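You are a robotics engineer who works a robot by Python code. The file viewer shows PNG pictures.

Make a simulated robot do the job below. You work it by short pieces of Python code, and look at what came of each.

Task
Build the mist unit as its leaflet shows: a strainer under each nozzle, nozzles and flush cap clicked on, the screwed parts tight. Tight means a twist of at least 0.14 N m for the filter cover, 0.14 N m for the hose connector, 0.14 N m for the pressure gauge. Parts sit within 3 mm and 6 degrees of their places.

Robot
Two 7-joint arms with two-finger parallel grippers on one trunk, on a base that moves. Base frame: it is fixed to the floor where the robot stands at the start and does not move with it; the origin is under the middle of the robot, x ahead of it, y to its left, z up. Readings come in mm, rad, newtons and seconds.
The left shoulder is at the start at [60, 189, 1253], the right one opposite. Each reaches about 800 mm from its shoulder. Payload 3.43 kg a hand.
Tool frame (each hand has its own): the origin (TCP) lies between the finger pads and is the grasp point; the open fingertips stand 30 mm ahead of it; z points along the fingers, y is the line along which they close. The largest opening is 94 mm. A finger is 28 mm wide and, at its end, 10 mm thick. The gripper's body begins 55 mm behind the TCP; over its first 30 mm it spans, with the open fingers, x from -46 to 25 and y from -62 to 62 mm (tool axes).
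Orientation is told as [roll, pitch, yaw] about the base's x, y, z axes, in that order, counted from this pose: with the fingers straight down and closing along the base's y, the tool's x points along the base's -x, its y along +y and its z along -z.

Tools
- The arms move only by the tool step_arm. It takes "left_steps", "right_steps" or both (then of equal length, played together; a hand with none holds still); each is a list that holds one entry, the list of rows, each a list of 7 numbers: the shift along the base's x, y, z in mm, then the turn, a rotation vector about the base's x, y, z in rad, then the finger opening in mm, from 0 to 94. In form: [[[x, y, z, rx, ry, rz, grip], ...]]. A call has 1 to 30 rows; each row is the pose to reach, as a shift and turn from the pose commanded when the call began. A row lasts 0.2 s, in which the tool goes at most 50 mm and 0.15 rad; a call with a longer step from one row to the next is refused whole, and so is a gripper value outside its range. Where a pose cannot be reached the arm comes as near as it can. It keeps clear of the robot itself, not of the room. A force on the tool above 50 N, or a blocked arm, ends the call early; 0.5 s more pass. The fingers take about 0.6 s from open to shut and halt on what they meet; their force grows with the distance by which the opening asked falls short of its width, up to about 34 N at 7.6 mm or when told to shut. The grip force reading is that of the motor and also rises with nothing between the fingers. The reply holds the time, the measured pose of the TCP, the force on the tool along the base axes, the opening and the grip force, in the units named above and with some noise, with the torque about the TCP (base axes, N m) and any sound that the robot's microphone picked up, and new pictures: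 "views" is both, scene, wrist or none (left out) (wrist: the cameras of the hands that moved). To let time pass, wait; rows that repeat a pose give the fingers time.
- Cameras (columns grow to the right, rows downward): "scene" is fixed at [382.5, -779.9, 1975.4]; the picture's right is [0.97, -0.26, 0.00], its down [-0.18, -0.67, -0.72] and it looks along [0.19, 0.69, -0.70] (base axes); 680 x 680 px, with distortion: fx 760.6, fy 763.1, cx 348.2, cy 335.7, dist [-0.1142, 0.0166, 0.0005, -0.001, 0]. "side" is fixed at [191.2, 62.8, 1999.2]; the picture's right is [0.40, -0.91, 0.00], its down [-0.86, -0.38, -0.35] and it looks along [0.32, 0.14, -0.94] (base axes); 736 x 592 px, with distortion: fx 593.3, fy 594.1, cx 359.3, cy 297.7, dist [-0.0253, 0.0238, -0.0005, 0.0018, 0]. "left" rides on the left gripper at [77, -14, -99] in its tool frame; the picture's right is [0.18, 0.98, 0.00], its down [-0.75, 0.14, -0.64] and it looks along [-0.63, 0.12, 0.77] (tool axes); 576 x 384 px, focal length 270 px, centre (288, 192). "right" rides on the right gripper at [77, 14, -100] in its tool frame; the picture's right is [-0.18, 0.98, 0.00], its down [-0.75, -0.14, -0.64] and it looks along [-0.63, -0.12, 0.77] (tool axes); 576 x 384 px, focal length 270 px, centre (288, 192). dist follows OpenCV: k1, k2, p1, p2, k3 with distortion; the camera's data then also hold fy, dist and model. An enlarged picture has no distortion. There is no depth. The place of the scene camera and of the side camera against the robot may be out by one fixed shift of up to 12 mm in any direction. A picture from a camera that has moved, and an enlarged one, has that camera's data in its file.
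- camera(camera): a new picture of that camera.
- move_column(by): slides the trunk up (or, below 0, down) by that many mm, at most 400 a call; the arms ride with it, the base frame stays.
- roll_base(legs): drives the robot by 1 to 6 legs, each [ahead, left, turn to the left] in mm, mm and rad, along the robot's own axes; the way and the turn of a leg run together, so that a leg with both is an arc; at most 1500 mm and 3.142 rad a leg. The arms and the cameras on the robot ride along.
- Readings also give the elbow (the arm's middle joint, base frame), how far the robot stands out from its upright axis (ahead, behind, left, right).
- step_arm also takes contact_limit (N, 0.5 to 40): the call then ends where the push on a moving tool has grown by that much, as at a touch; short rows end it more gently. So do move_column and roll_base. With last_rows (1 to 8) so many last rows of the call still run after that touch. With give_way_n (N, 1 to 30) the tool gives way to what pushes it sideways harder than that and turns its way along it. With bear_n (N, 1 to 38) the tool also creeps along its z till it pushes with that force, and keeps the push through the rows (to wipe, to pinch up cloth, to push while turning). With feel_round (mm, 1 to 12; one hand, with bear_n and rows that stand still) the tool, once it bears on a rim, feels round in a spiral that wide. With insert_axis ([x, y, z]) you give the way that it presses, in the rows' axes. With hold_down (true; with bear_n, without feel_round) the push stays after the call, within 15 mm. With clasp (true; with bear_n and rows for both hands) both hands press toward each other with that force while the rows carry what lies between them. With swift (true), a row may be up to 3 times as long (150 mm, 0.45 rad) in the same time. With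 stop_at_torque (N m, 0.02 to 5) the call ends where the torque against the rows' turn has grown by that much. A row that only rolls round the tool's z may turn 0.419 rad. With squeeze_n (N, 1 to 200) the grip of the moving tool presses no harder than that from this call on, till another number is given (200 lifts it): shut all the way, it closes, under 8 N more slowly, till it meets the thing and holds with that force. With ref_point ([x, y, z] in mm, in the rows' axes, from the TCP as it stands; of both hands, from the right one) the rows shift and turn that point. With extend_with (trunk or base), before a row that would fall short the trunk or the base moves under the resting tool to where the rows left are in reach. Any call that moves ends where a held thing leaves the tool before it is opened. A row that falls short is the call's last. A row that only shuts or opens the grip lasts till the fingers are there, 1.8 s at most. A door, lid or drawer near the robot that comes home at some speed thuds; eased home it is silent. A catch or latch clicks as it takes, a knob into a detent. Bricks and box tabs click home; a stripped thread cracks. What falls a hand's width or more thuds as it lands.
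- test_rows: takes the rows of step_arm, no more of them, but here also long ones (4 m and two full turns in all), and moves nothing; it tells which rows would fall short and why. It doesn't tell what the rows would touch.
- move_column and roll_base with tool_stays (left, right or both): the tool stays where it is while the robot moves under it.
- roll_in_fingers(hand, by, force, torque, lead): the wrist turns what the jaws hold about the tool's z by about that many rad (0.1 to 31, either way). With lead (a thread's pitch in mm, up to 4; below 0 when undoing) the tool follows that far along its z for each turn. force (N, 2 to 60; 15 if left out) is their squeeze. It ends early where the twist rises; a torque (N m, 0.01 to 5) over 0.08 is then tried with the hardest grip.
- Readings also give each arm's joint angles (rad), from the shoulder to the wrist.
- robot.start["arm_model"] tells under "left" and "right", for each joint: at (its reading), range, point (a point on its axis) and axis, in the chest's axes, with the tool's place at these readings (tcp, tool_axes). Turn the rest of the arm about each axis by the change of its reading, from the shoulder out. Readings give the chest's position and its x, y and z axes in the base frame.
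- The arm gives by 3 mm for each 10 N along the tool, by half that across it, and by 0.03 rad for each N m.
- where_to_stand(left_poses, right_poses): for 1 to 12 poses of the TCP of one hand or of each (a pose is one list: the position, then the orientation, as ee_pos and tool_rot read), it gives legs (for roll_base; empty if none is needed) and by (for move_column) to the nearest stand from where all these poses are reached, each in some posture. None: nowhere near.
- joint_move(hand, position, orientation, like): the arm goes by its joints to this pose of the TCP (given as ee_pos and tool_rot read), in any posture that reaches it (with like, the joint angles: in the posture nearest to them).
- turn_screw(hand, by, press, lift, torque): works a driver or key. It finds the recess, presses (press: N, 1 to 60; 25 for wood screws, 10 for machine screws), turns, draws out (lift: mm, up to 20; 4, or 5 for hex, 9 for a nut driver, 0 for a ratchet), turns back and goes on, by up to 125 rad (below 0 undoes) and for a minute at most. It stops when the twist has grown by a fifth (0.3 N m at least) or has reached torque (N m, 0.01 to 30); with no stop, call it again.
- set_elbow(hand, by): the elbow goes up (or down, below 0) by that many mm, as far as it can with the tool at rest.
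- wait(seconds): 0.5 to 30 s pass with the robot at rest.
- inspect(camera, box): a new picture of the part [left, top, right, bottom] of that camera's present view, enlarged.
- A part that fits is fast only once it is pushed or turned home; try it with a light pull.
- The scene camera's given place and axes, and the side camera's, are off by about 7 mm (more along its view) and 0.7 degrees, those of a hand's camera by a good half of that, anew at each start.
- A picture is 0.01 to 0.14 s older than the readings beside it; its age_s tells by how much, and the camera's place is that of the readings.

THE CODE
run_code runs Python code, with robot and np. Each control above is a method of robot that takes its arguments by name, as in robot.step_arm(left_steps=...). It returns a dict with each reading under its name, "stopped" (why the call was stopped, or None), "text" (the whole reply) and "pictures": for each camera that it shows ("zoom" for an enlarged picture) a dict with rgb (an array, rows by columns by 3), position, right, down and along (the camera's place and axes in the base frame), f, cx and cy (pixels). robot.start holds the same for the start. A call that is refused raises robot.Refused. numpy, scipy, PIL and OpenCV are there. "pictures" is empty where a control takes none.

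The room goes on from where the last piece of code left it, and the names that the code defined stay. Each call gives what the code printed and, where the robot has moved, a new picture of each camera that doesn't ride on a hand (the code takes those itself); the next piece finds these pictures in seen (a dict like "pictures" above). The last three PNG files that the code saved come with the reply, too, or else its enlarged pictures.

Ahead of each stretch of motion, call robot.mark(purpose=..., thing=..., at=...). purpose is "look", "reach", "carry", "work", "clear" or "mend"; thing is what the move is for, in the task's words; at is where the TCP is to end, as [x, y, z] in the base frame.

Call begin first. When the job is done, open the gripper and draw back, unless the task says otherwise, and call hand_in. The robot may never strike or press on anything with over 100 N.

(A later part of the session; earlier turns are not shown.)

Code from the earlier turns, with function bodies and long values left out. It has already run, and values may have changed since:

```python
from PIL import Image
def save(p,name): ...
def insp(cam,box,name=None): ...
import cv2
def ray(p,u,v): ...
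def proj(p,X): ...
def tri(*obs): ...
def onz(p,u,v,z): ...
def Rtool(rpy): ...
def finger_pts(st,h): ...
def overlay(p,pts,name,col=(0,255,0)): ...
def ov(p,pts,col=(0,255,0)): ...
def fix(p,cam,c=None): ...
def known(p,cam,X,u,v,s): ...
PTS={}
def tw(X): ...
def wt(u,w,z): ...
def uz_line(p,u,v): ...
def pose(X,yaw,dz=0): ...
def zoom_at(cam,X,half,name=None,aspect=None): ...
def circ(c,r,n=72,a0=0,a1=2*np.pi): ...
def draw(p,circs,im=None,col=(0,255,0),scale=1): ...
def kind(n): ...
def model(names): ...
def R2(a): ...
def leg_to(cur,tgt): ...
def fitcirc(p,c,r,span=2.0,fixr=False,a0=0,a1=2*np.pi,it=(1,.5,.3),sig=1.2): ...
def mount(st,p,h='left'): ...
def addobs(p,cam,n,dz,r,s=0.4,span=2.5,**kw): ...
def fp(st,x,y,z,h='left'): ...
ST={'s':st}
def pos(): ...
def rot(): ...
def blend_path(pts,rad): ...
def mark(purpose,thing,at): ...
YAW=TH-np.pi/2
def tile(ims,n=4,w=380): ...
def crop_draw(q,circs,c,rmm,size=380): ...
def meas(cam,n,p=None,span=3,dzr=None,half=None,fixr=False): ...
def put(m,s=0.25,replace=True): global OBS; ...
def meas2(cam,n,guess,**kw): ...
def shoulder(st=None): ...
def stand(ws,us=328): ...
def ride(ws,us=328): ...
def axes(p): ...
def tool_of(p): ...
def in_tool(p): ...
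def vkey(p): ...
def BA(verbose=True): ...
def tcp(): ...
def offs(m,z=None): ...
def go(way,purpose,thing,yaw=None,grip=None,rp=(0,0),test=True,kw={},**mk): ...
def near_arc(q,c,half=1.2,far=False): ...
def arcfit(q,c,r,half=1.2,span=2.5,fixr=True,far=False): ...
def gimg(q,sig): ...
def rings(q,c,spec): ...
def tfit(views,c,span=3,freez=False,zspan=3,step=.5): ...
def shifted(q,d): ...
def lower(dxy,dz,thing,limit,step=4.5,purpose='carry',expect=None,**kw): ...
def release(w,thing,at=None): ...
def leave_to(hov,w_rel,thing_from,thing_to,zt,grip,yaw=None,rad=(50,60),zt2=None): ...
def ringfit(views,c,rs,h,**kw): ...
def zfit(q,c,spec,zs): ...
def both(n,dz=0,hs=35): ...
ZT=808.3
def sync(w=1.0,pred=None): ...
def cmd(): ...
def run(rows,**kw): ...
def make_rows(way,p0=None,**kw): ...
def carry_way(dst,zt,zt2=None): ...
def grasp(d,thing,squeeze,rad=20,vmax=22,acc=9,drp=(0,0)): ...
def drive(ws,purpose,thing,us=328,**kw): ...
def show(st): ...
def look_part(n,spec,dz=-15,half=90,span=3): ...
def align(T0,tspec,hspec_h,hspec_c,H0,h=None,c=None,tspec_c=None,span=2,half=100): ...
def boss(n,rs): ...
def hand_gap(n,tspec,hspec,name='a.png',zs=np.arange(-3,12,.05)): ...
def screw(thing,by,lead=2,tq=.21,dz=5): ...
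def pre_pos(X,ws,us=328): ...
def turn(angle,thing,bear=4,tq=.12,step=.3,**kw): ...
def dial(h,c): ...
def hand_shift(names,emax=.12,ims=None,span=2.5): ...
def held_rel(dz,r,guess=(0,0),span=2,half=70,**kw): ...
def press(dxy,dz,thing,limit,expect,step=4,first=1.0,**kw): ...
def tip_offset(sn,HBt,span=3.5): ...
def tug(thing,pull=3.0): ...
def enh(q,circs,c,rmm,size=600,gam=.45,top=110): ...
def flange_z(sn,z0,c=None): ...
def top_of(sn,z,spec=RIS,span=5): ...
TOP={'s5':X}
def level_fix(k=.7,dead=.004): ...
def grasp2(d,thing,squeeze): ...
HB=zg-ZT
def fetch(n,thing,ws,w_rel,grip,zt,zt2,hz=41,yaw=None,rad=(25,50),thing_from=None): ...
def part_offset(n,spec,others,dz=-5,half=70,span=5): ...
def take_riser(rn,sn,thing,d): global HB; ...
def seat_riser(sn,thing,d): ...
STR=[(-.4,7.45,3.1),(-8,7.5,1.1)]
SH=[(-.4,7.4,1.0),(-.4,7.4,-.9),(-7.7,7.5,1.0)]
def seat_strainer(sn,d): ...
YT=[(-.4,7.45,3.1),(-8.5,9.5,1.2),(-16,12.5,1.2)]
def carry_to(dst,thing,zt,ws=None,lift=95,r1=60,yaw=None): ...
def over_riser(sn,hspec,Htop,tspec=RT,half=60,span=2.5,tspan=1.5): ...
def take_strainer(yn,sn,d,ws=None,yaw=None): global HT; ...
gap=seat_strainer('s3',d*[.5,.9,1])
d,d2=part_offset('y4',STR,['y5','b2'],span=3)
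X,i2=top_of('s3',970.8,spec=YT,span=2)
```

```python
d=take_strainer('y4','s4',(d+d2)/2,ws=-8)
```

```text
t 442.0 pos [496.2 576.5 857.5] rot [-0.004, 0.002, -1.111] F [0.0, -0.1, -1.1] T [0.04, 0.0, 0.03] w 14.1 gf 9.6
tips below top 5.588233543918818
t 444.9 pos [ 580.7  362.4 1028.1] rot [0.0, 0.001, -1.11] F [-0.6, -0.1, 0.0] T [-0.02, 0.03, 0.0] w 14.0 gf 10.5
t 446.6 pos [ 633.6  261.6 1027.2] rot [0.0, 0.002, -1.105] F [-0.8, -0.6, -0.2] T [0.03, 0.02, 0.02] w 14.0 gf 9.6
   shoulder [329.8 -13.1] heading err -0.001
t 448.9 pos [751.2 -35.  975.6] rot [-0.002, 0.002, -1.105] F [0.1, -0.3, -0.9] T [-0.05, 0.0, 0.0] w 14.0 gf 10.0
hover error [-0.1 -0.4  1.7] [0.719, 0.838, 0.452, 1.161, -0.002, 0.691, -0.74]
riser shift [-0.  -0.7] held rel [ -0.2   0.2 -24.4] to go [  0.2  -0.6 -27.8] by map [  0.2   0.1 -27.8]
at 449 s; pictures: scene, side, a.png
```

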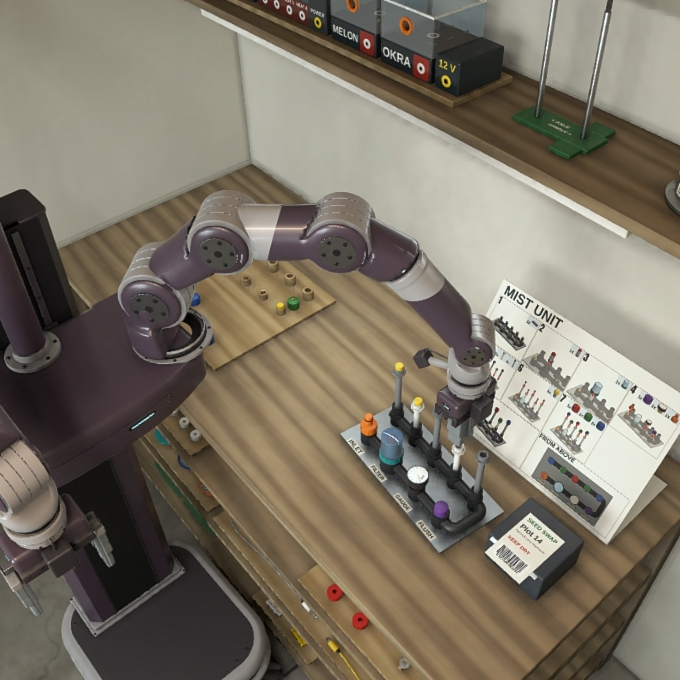

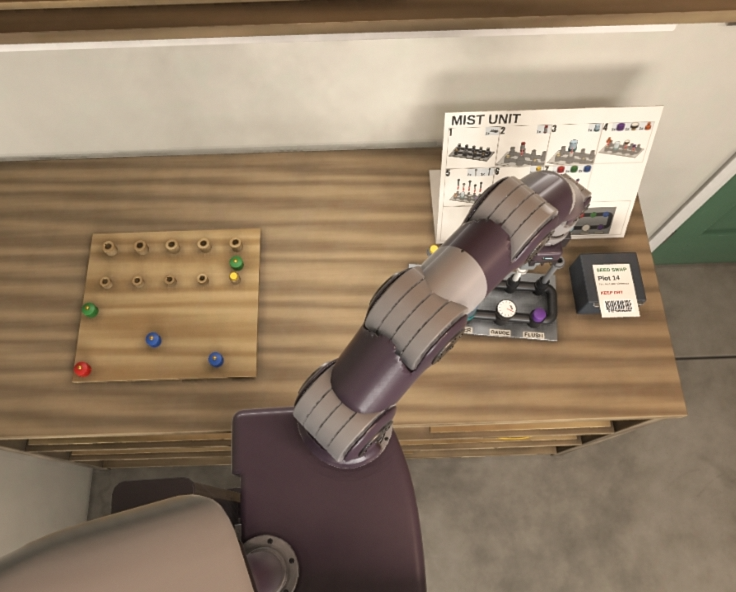

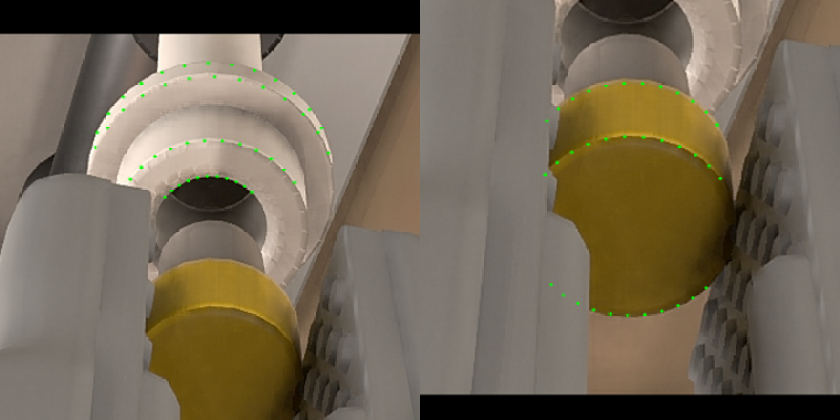

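```python
gap=seat_strainer('s4',d*[.5,.7,1]);assert gap<1.5
fetch('y5','strainer',None,32,30,1040,980,hz=43,yaw=YAW+1.45,rad=(28,90))
d,d2=part_offset('y5',STR,[],span=3)
X,i2=top_of('s4',930.8,spec=YT,span=2);Image.fromarray(tile(i2,n=2)).save('b.png')
save(robot.camera(camera='left')['pictures']['left'],'c.png')
```

```text
t 450.8 pos [750.6 -34.2 954.2] rot [0.0, 0.002, -1.105] F [0.2, -0.4, 0.6] T [0.01, 0.03, 0.02] w 14.0 gf 10.4
   | stopped in row 6 (left hand): the force on the tool changed by as much as was asked; the commanded pose now lies on the row's line, as far along as the tool got
   moved [ -0.6   0.8 -21.4]
head above riser -0.36444741465015795
t 456.1 pos [528.  514.7 877. ] rot [-0.002, 0.003, 0.335] F [1.8, -0.8, 0.0] T [0.0, -0.01, 0.02] w 30.3 gf 0.0
hover error [ 2.3  0.3 -0.2] [2.117, 0.972, 0.565, 1.159, -0.002, 0.447, -0.698]
y5 hand camera offset [ -1.   -1.2 -42.9] by map [ -2.3  -0.3 -42.8]
    y5 [ 1.  -1.5] r 7.45 e 0.04
   by features [ -1.1  -1.1 -42.7]
s4 top [750.9 -33.5 930.7] lean [-0.3  0.5]
at 456 s; pictures: scene, side, a.png, b.png, c.png
```

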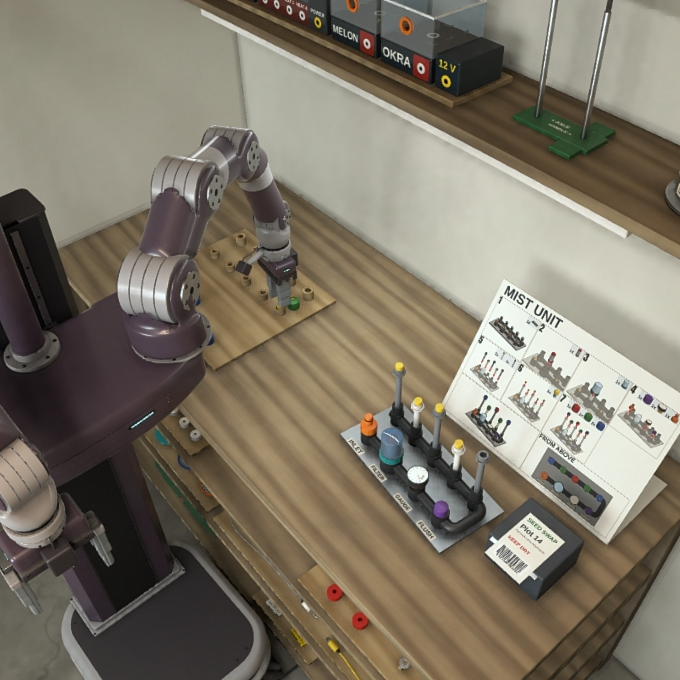

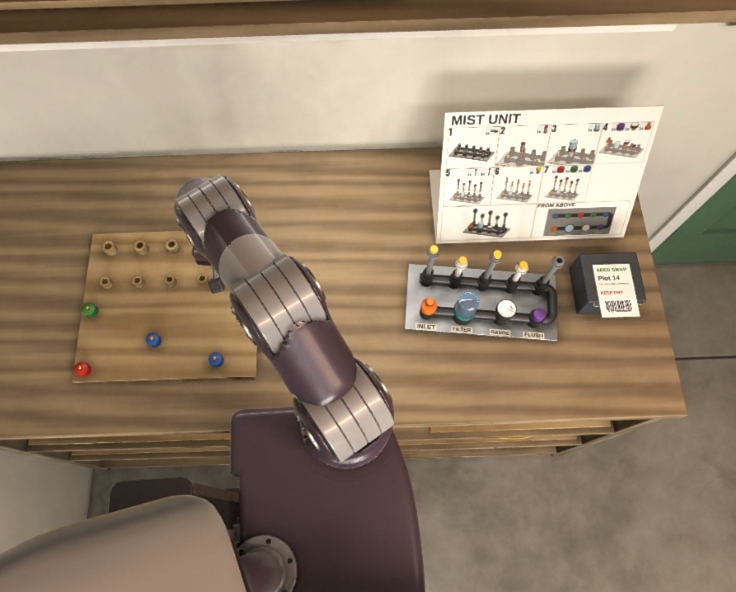

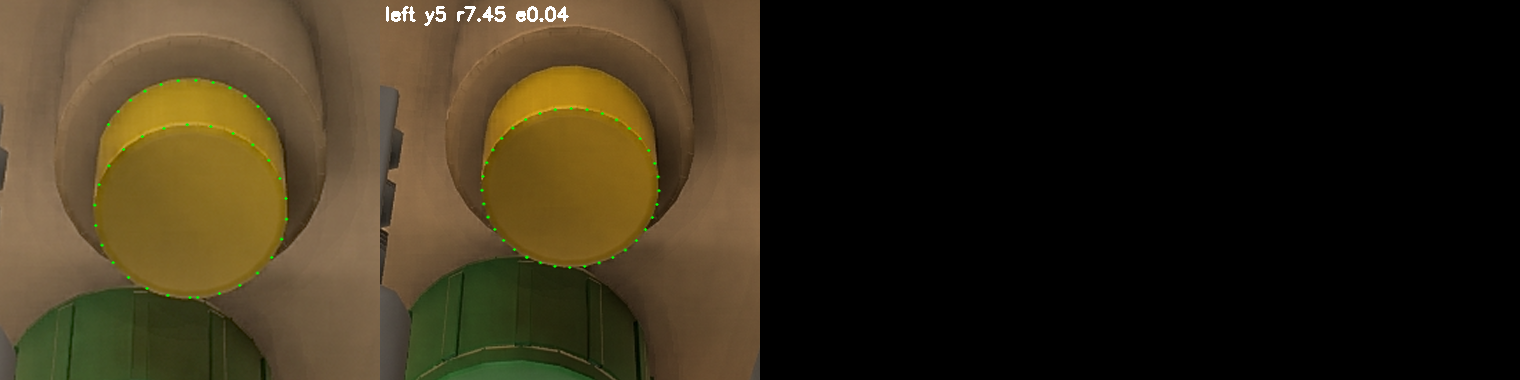

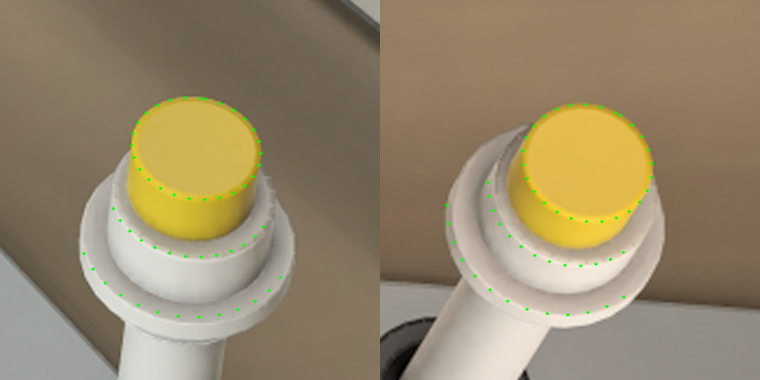

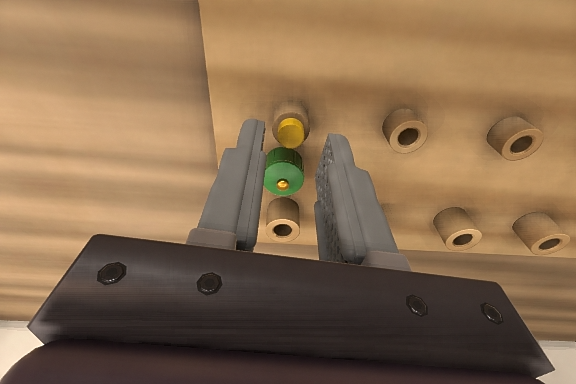

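```python
d=take_strainer('y5','s5',(d+d2)/2,yaw=YAW+1.45)
```

```text
t 458.7 pos [526.  512.3 859. ] rot [-0.002, 0.005, 0.335] F [0.4, 0.4, 0.2] T [-0.03, 0.02, 0.02] w 14.3 gf 10.4
tips below top 5.490917704493654
t 463.7 pos [ 769.   -90.6 1013. ] rot [0.002, 0.003, 0.333] F [0.6, -0.2, 0.3] T [0.02, -0.01, 0.0] w 14.3 gf 10.1
hover error [-0.8 -0.7 -0.4] [0.632, 0.922, 0.328, 1.009, 0.0, 0.883, 0.785]
riser shift [ 0.3 -1.1] held rel [  0.3   0.2 -24.5] to go [  0.7  -0.8 -26.2] by map [  0.4   0.3 -26.2]
at 464 s; pictures: scene, side, a.png
```

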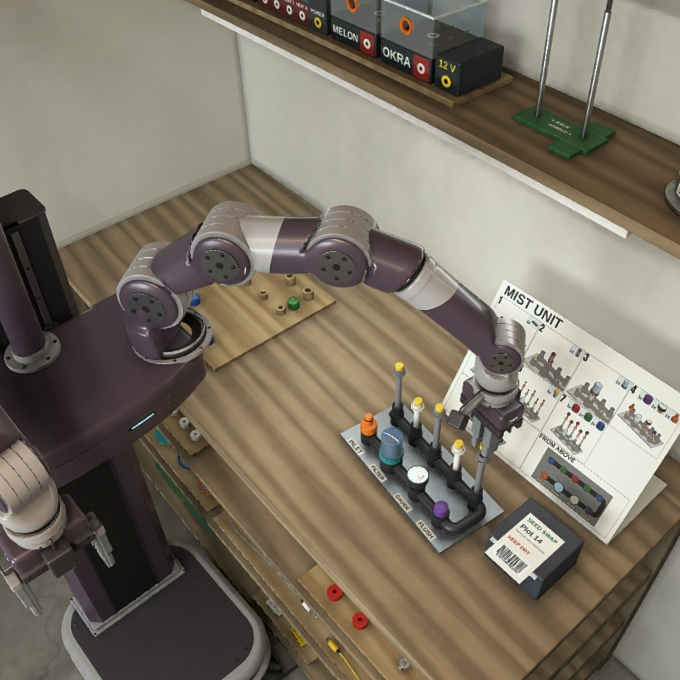

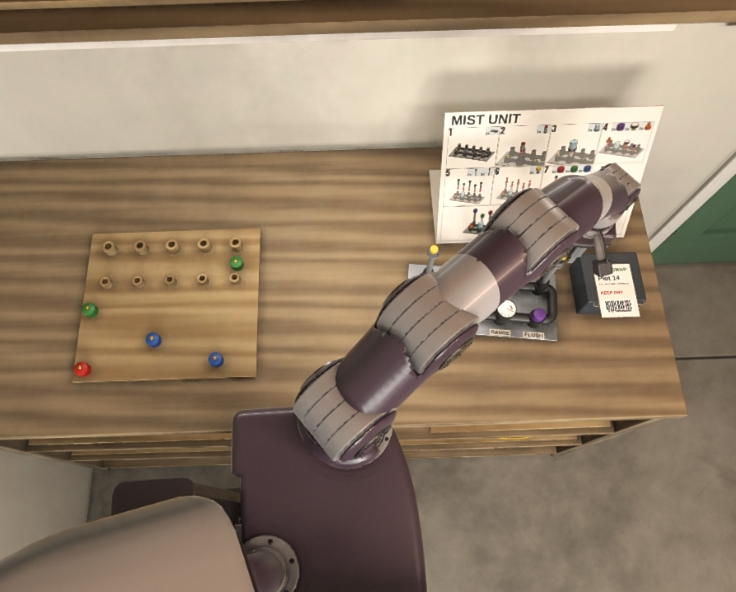

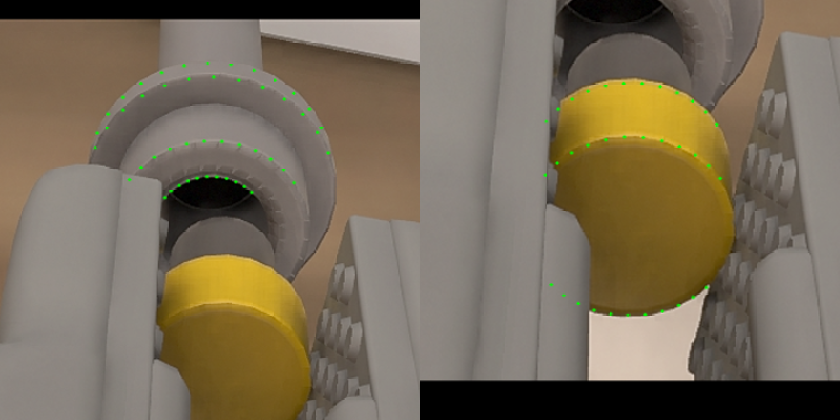

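```python
gap=seat_strainer('s5',d*[.6,.6,1]);assert gap<1.5
NOZ=[(-6.9,13.6,3.1),(-26,13.7,1.0)]
fetch('g2','green nozzle',None,32,42,1036,975,hz=42,yaw=YAW+1.5,rad=(22,90))
d,d2=part_offset('g2',NOZ,[],dz=-12,half=80,span=3)
ims=[];STOP={}
for sn in['s1','s2','s3','s4','s5']:
    X,i2=top_of(sn,TOP[sn][2]+8.1,spec=YT,span=2);ims+=i2;STOP[sn]=X
Image.fromarray(tile(ims[0::2]+ims[1::2],n=5,w=280)).save('b.png')
```

```text
t 465.6 pos [770.9 -90.2 994.6] rot [0.003, 0.004, 0.343] F [-1.0, -0.9, 1.2] T [0.04, -0.03, 0.0] w 14.3 gf 9.7
   | stopped in row 6 (left hand): the force on the tool changed by as much as was asked; the commanded pose now lies on the row's line, as far along as the tool got
   moved [  1.9   0.4 -18.4]
head above riser -0.4782135592280383
t 470.9 pos [557.5 527.8 875.9] rot [0.001, 0.001, 0.385] F [0.3, -1.1, 0.1] T [0.0, 0.01, -0.02] w 42.0 gf 0.0
hover error [-0.6  1.2 -0.7] [2.075, 1.063, 0.492, 1.049, -0.003, 0.538, -0.602]
g2 hand camera offset [  1.3  -2.4 -41.5] by map [  0.6  -1.2 -41.3]
    g2 [ 0.2 -1.1] r 14.12 e 0.10
   by features [  0.9  -2.5 -41.7]
s1 top [691.5 136.4 971. ] lean [-0.1  0.7]
s2 top [712.   78.8 930.9] lean [ 0.4 -0.3]
s3 top [731.1  22.5 971. ] lean [-0.3 -0.1]
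s4 top [750.9 -33.5 930.8] lean [-0.3  0.5]
s5 top [770.3 -89.6 970.7] lean [-0.8  1. ]
at 471 s; pictures: scene, side, a.png, b.png
```

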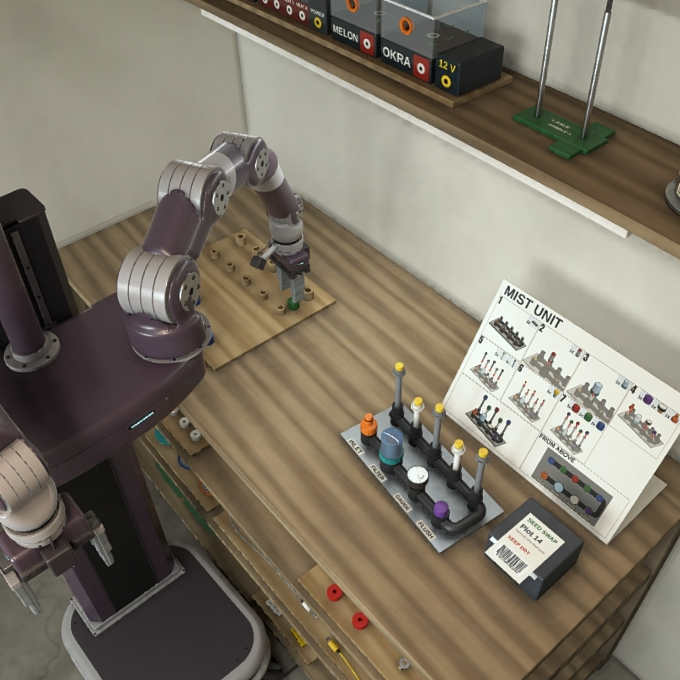

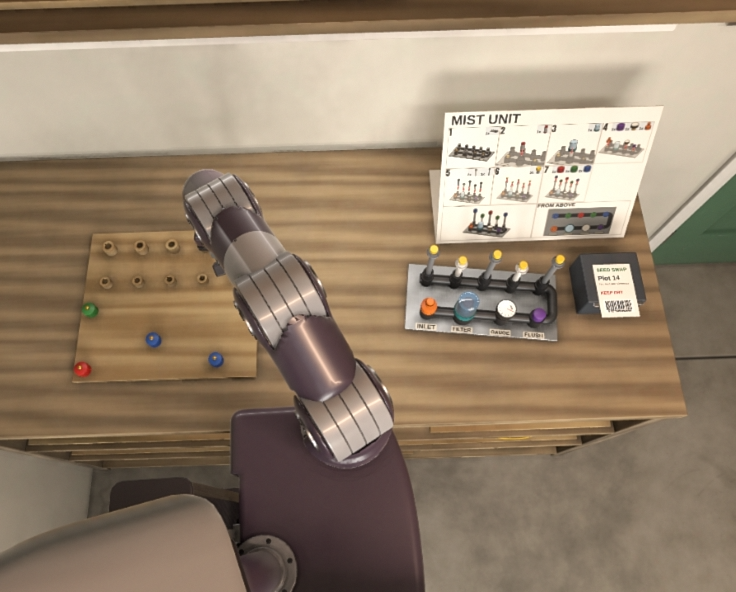

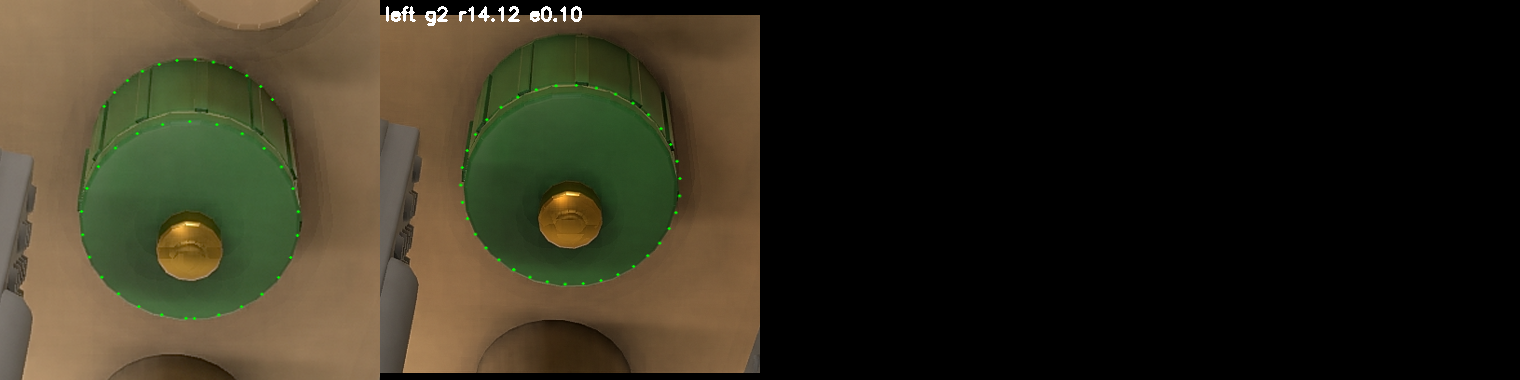

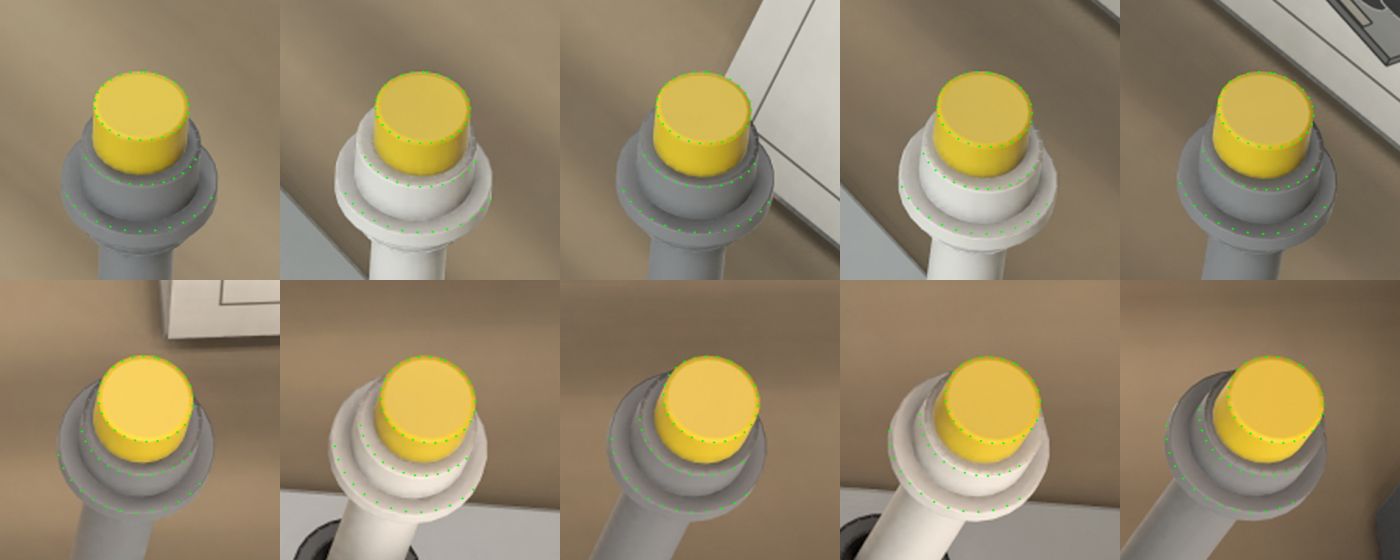

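```python
NH=[(0,13.6,1.0),(0,13.6,-.8),(-19.1,13.7,.9)]
RN=[(-.5,9.5,.7),(-8,12.5,1.0),(-11.3,12.5,1.0)]
def take_nozzle(nn,sn,thing,d,ws=None,yaw=None,zt=1034):
    global HB
    z0=PTS[nn][2]-d[2]
    st=grasp2([d[0]*.85,d[1]*.85,ZT+33-z0],thing,34)
    zg=(tcp()[2]+cmd()[2])/2;HB=zg-ZT;print('tips above bottom',HB-30)
    assert 23<st['left_gripper_width']<29
    dst=TOP[sn]+[0,0,14+HB]
    carry_to(dst,thing,zt,ws,yaw=yaw)
    return over_riser(sn,NH,HB-19.3,tspec=RN,half=75)
d=take_nozzle('g2','s4','green nozzle',(d+d2)/2,zt=1028)
zoom_at('scene',pos()-[0,0,40],25,'b.png');zoom_at('left',pos()-[0,0,35],80,'c.png');
```

```text
t 472.7 pos [558.9 525.6 842.6] rot [-0.003, 0.005, 0.385] F [-0.4, -0.6, 0.8] T [0.0, 0.04, -0.01] w 26.4 gf 33.8
tips above bottom 3.94095480632177
t 477.9 pos [751.1 -34.2 971.2] rot [0.0, 0.001, -1.111] F [0.6, -0.3, 0.5] T [0.01, -0.03, -0.02] w 26.4 gf 33.9
hover error [-1.   0.6  0.6] [0.721, 0.843, 0.457, 1.162, -0.003, 0.677, -0.745]
riser shift [-0.2 -0.6] held rel [  0.2  -0.8 -14.6] to go [  0.3  -0.4 -33.8] by map [  0.5   0.3 -33.8]
at 478 s; pictures: scene, side, a.png, b.png, c.png
```

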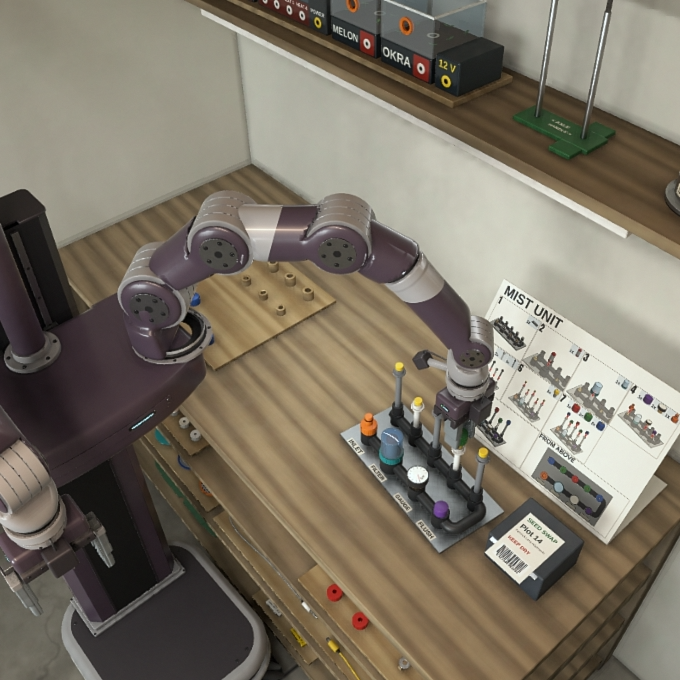

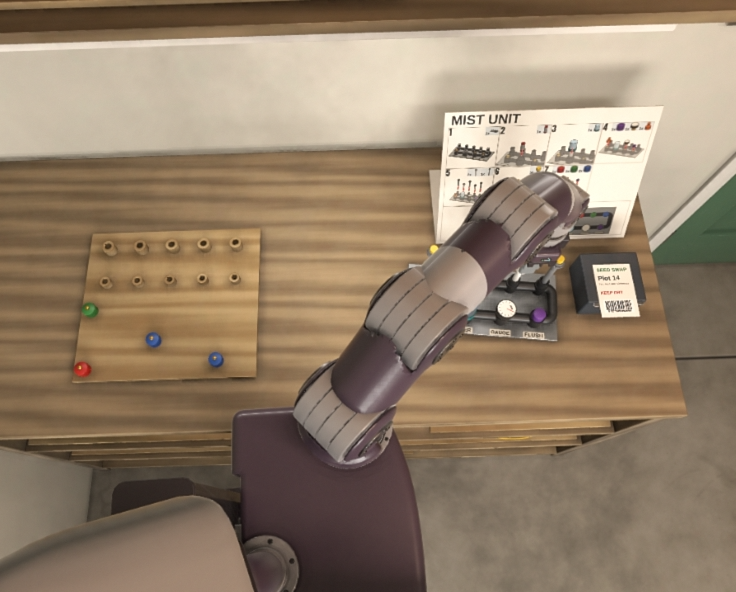

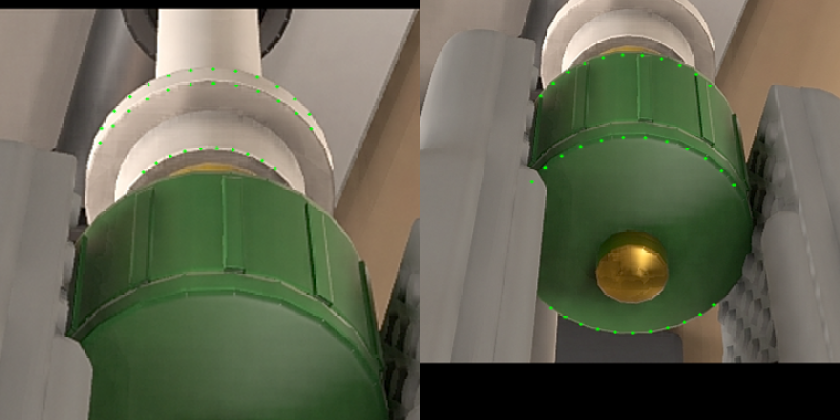

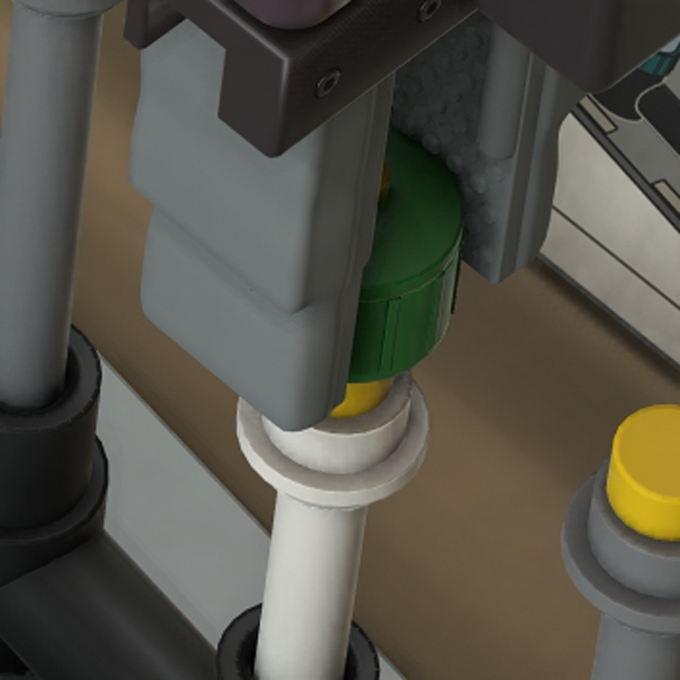

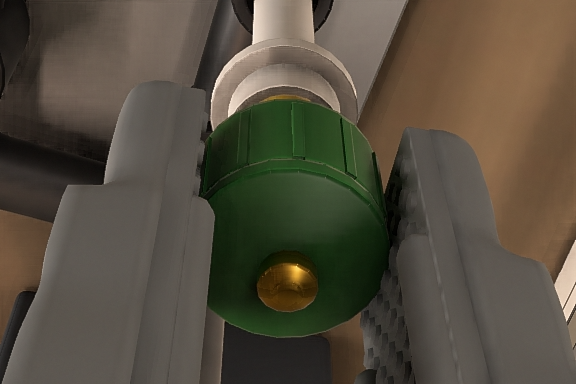

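```python
def click_on(sn,thing,d,limit=20):
    travel=d[2]+19.3-8
    st=press(d[:2],travel-9,thing,limit,travel,step=4.5,first=3)
    gap=tcp()[2]-HB-(TOP[sn][2]-8);print('gap to flange by hand height',gap);return st,gap
st,gap=click_on('s4','green nozzle',d*[.6,.6,1])
zoom_at('scene',TOP['s4'],25,'a.png');zoom_at('left',pos()-[0,0,30],80,'b.png');
```

```text
t 480.0 pos [751.2 -34.6 947.8] rot [0.006, -0.001, -1.112] F [-2.2, 1.5, 17.9] T [-0.01, 0.13, 0.0] w 26.4 gf 34.1
   | heard: snap
   moved [  1.3  -1.2 -24.3]
gap to flange by hand height -1.6431154265420673
at 480 s; pictures: scene, side, a.png, b.png
```

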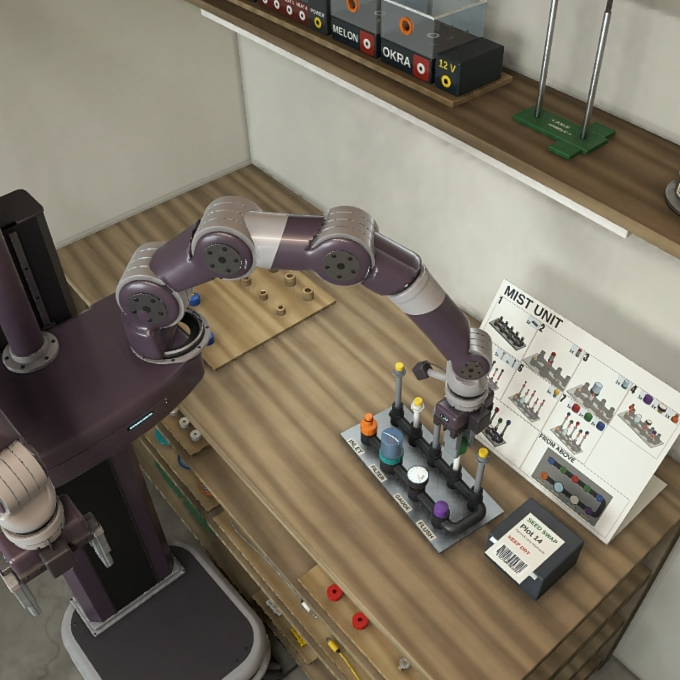

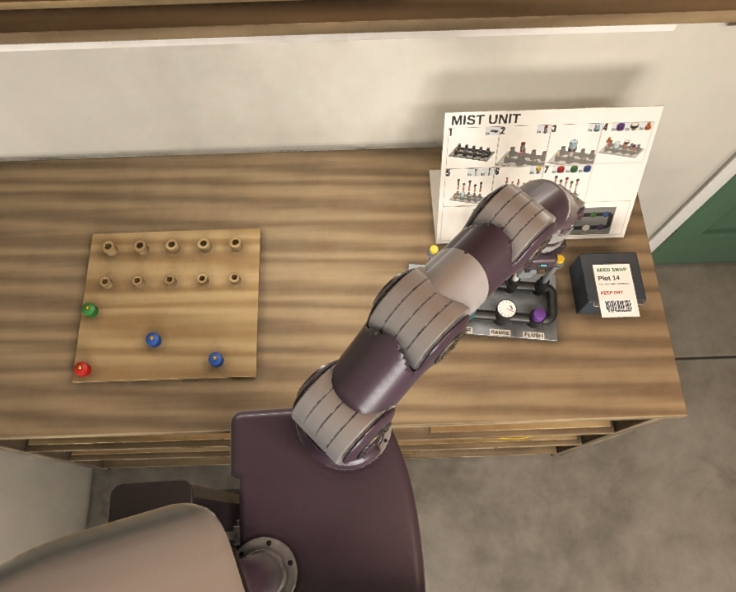

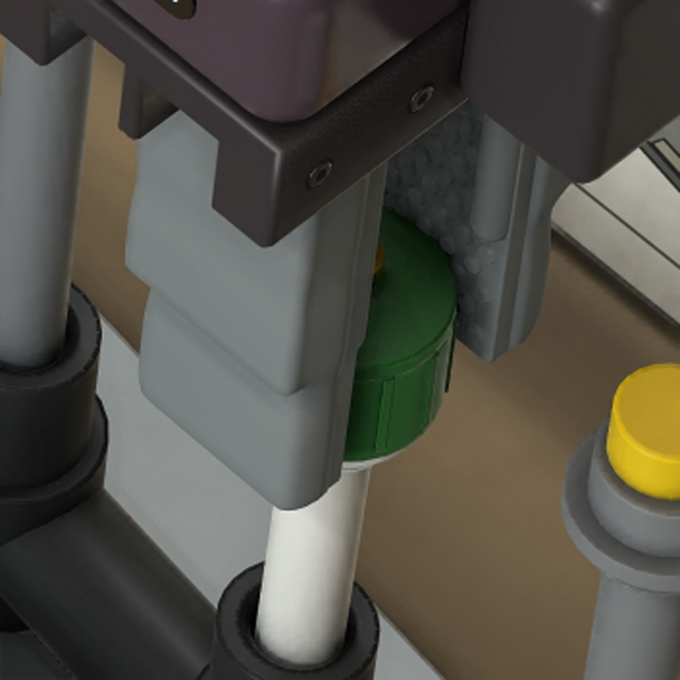

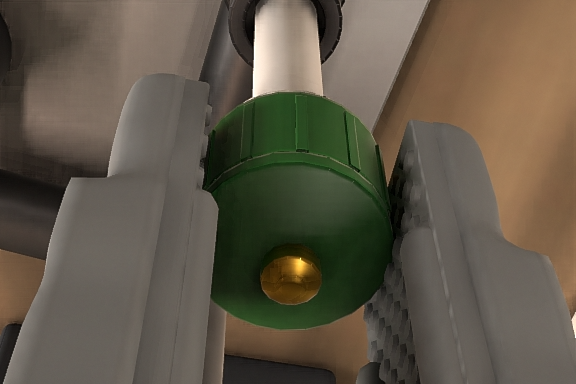

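```python
def pull_check(sn,thing,extra=3.0):
    F=ST['s']['left_contact_force'][2];up=max(F,0)*0.48+extra
    box=[230,80,350,160];a=insp('left',box);ca=zoom_at('scene',TOP[sn]-[0,0,12],20)
    t0=tcp();mark('work',thing,t0+[0,0,extra])
    st=run([[0,0,float(up*.55),0,0,0,0.],[0,0,float(up),0,0,0,0.],[0,0,float(up),0,0,0,0.]]);rise=tcp()[2]-t0[2];print('   up cmd %.1f, moved'%up,tcp()-t0)
    b=insp('left',box);cb=zoom_at('scene',TOP[sn]-[0,0,12],20)
    f=lambda z:np.asarray(z['rgb']).astype('uint8')
    top=np.hstack([f(a),f(b)]);bot=cv2.resize(np.hstack([f(ca),f(cb)]),(top.shape[1],top.shape[1]//2))
    Image.fromarray(np.vstack([top,bot])).save('b.png');return rise
rise=pull_check('s4','green nozzle')
```

```text
t 480.8 pos [752.5 -34.4 952.6] rot [0.001, 0.001, -1.113] F [-0.6, -0.6, -0.4] T [-0.01, 0.05, 0.02] w 26.4 gf 34.5
   up cmd 11.6, moved [0.2 1.  4.6]
at 481 s; pictures: scene, side, b.png
```

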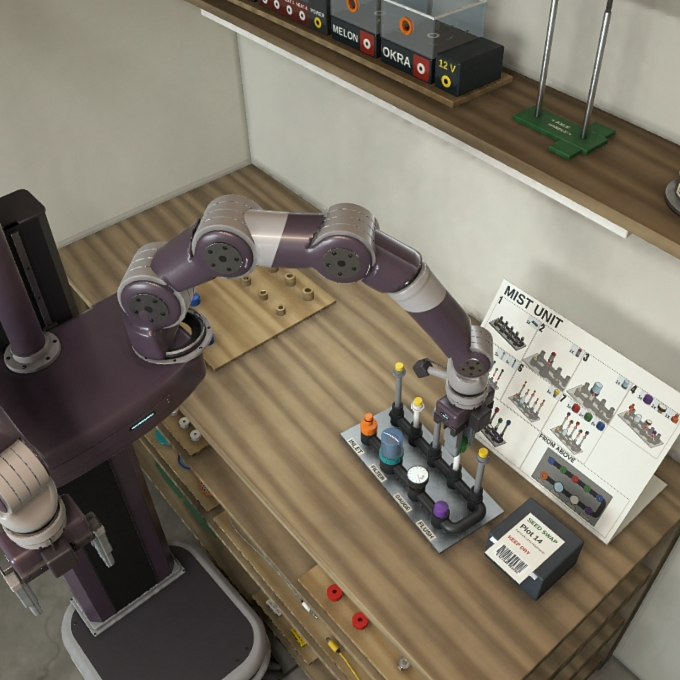

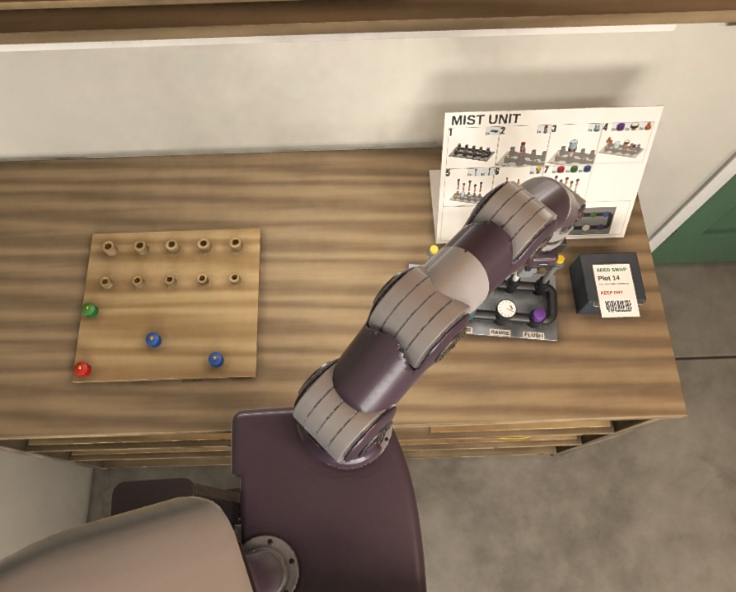

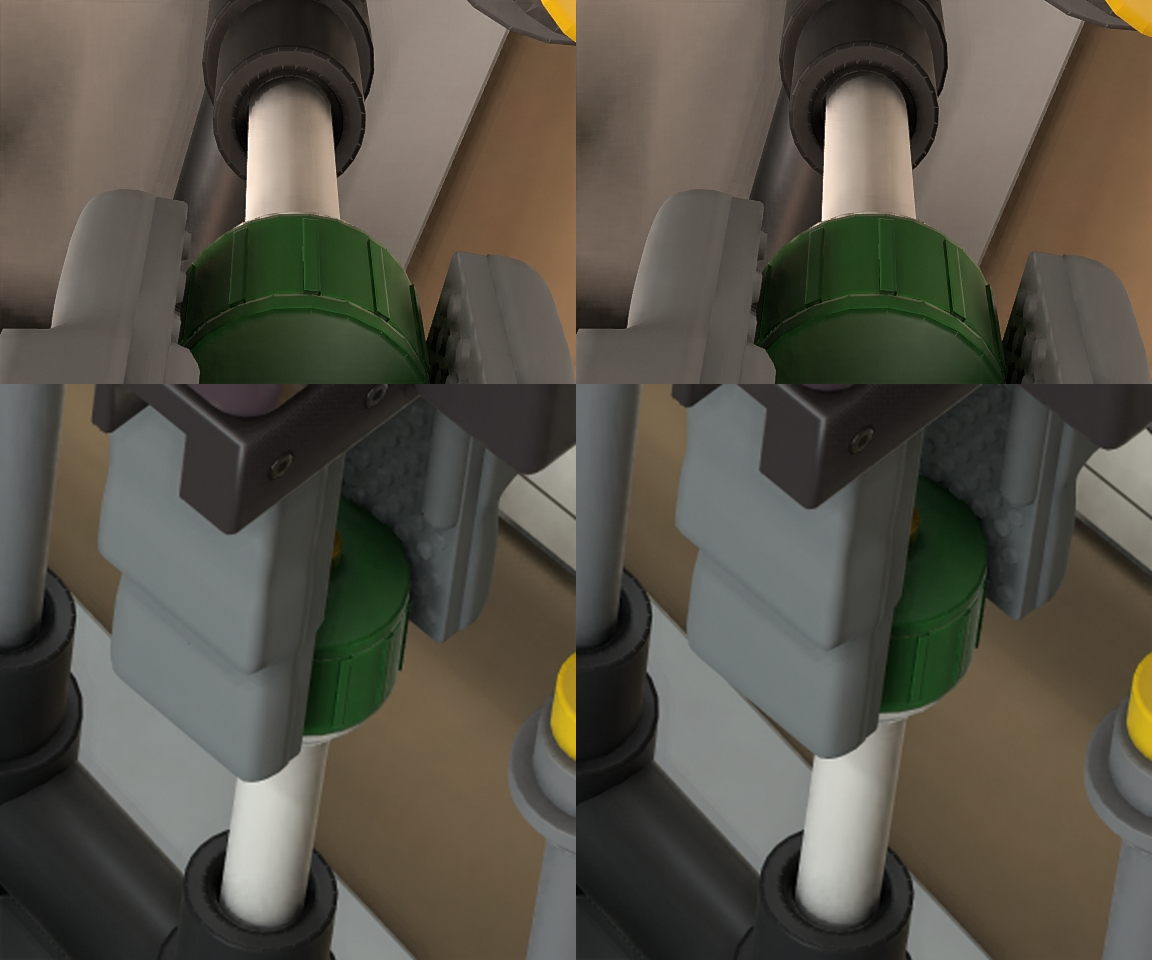

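```python
def set_down(thing,rise):
    mark('work',thing,tcp()-[0,0,rise])
    st=run([[0,0,-float(rise+.8),0,0,0,0.]]*2);return st
set_down('green nozzle',rise)
fetch('b2','blue nozzle',114,42,42,1036,965,hz=42,rad=(28,80))
d,d2=part_offset('b2',NOZ,[],dz=-12,half=80,span=5)
NT=[(0,13.6,3.1),(-19.1,13.7,1.0)]
X,i2=top_of('s4',TOP['s4'][2]+11.3,spec=NT,span=2);print('expected z',TOP['s4'][2]+11.3);Image.fromarray(tile(i2,n=2)).save('b.png')
```

```text
t 481.3 pos [752.2 -35.  947.4] rot [0.001, 0.001, -1.113] F [-0.2, 0.6, 2.7] T [0.01, 0.06, -0.01] w 26.4 gf 34.0
t 486.2 pos [408.7 352.  876.2] rot [0.001, 0.001, -1.113] F [0.8, -0.2, -0.5] T [0.01, 0.01, -0.02] w 42.4 gf 0.0
t 487.9 pos [348.9 466.2 876. ] rot [0.002, -0.001, -1.109] F [-0.5, -0.1, -0.2] T [-0.01, -0.01, 0.01] w 42.4 gf 0.0
   shoulder [324.9 116.9] heading err 0.003
hover error [-1.4  3.  -0.8] [2.194, 0.321, 1.356, 1.466, -0.112, -0.003, -2.112]
b2 hand camera offset [  2.2  -2.9 -41.2] by map [  1.4  -3.  -41.2]
    b2 [0.4 0.5] r 14.09 e 0.13
   by features [  1.8  -2.6 -41.2]
s4 top [751.1 -34.  933.5] lean [-0.2 -0. ]
expected z 933.8931749877644
at 488 s; pictures: scene, side, a.png, b.png
```

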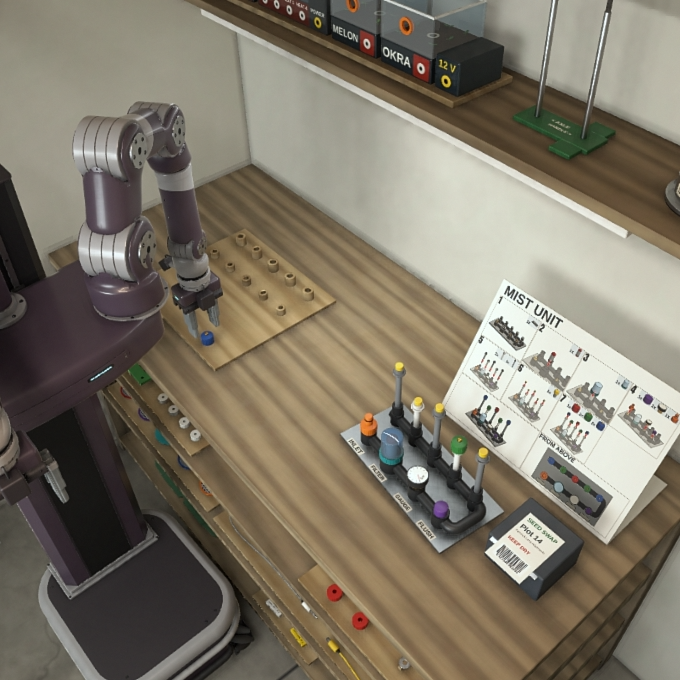

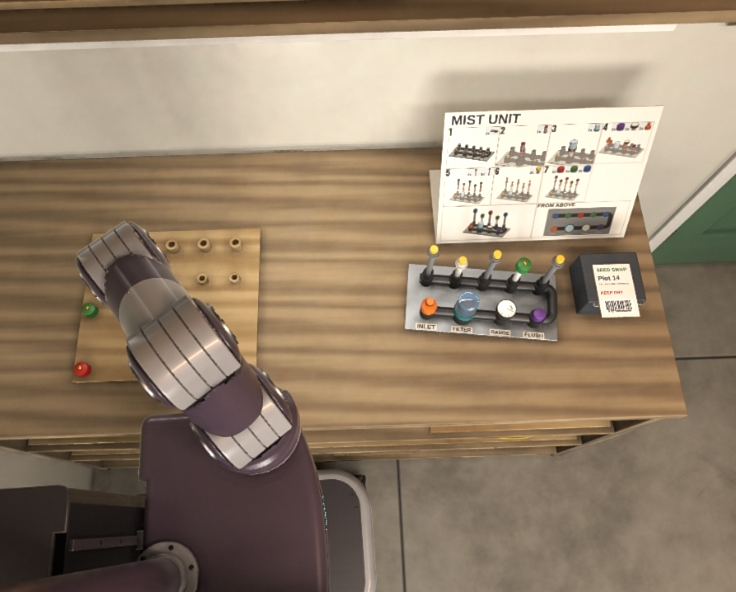

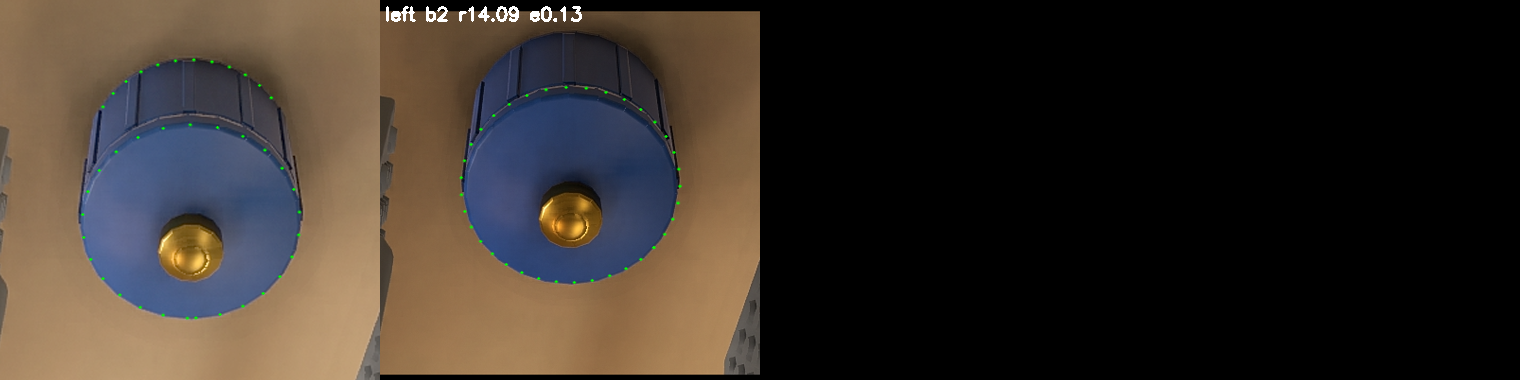

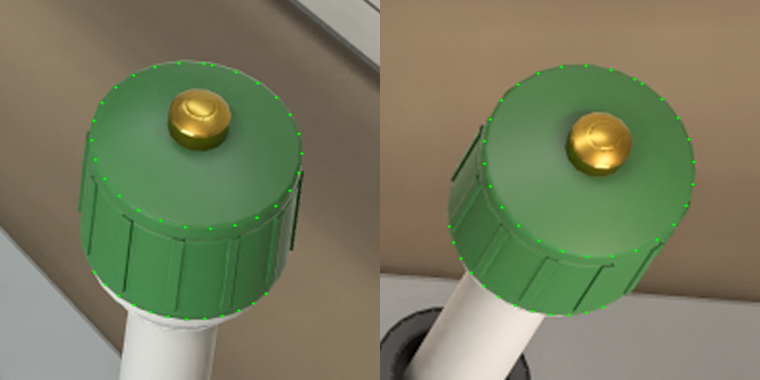

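```python
d=take_nozzle('b2','s5','blue nozzle',(d+d2)/2,ws=-6,zt=1032)
```

```text
t 489.4 pos [351.5 461.4 841.2] rot [0.0, -0.001, -1.109] F [-1.0, 0.5, 0.0] T [-0.01, -0.02, -0.01] w 25.5 gf 33.9
tips above bottom 2.6207065838818835
t 492.3 pos [ 521.2  338.6 1022.5] rot [0.0, -0.001, -1.109] F [0.9, 0.2, -0.7] T [0.01, 0.01, 0.01] w 25.5 gf 33.7
t 494.0 pos [ 580.6  227.4 1021.4] rot [-0.002, 0.002, -1.111] F [0.3, 0.3, 0.1] T [-0.03, 0.02, 0.02] w 25.5 gf 34.6
   shoulder [331.4  -9.2] heading err 0.000
t 496.8 pos [ 769.3  -89.8 1009.6] rot [0.0, -0.001, -1.11] F [-0.2, 1.0, -0.1] T [0.02, 0.02, -0.01] w 25.5 gf 33.7
hover error [-1.6  0.9  0.7] [0.625, 0.944, 0.318, 1.002, 0.0, 0.874, -0.651]
riser shift [ 0.4 -0.3] held rel [ -0.4  -0.  -13.3] to go [  2.1  -1.  -33.9] by map [  1.7  -0.7 -33.9]
at 497 s; pictures: scene, side, a.png
```

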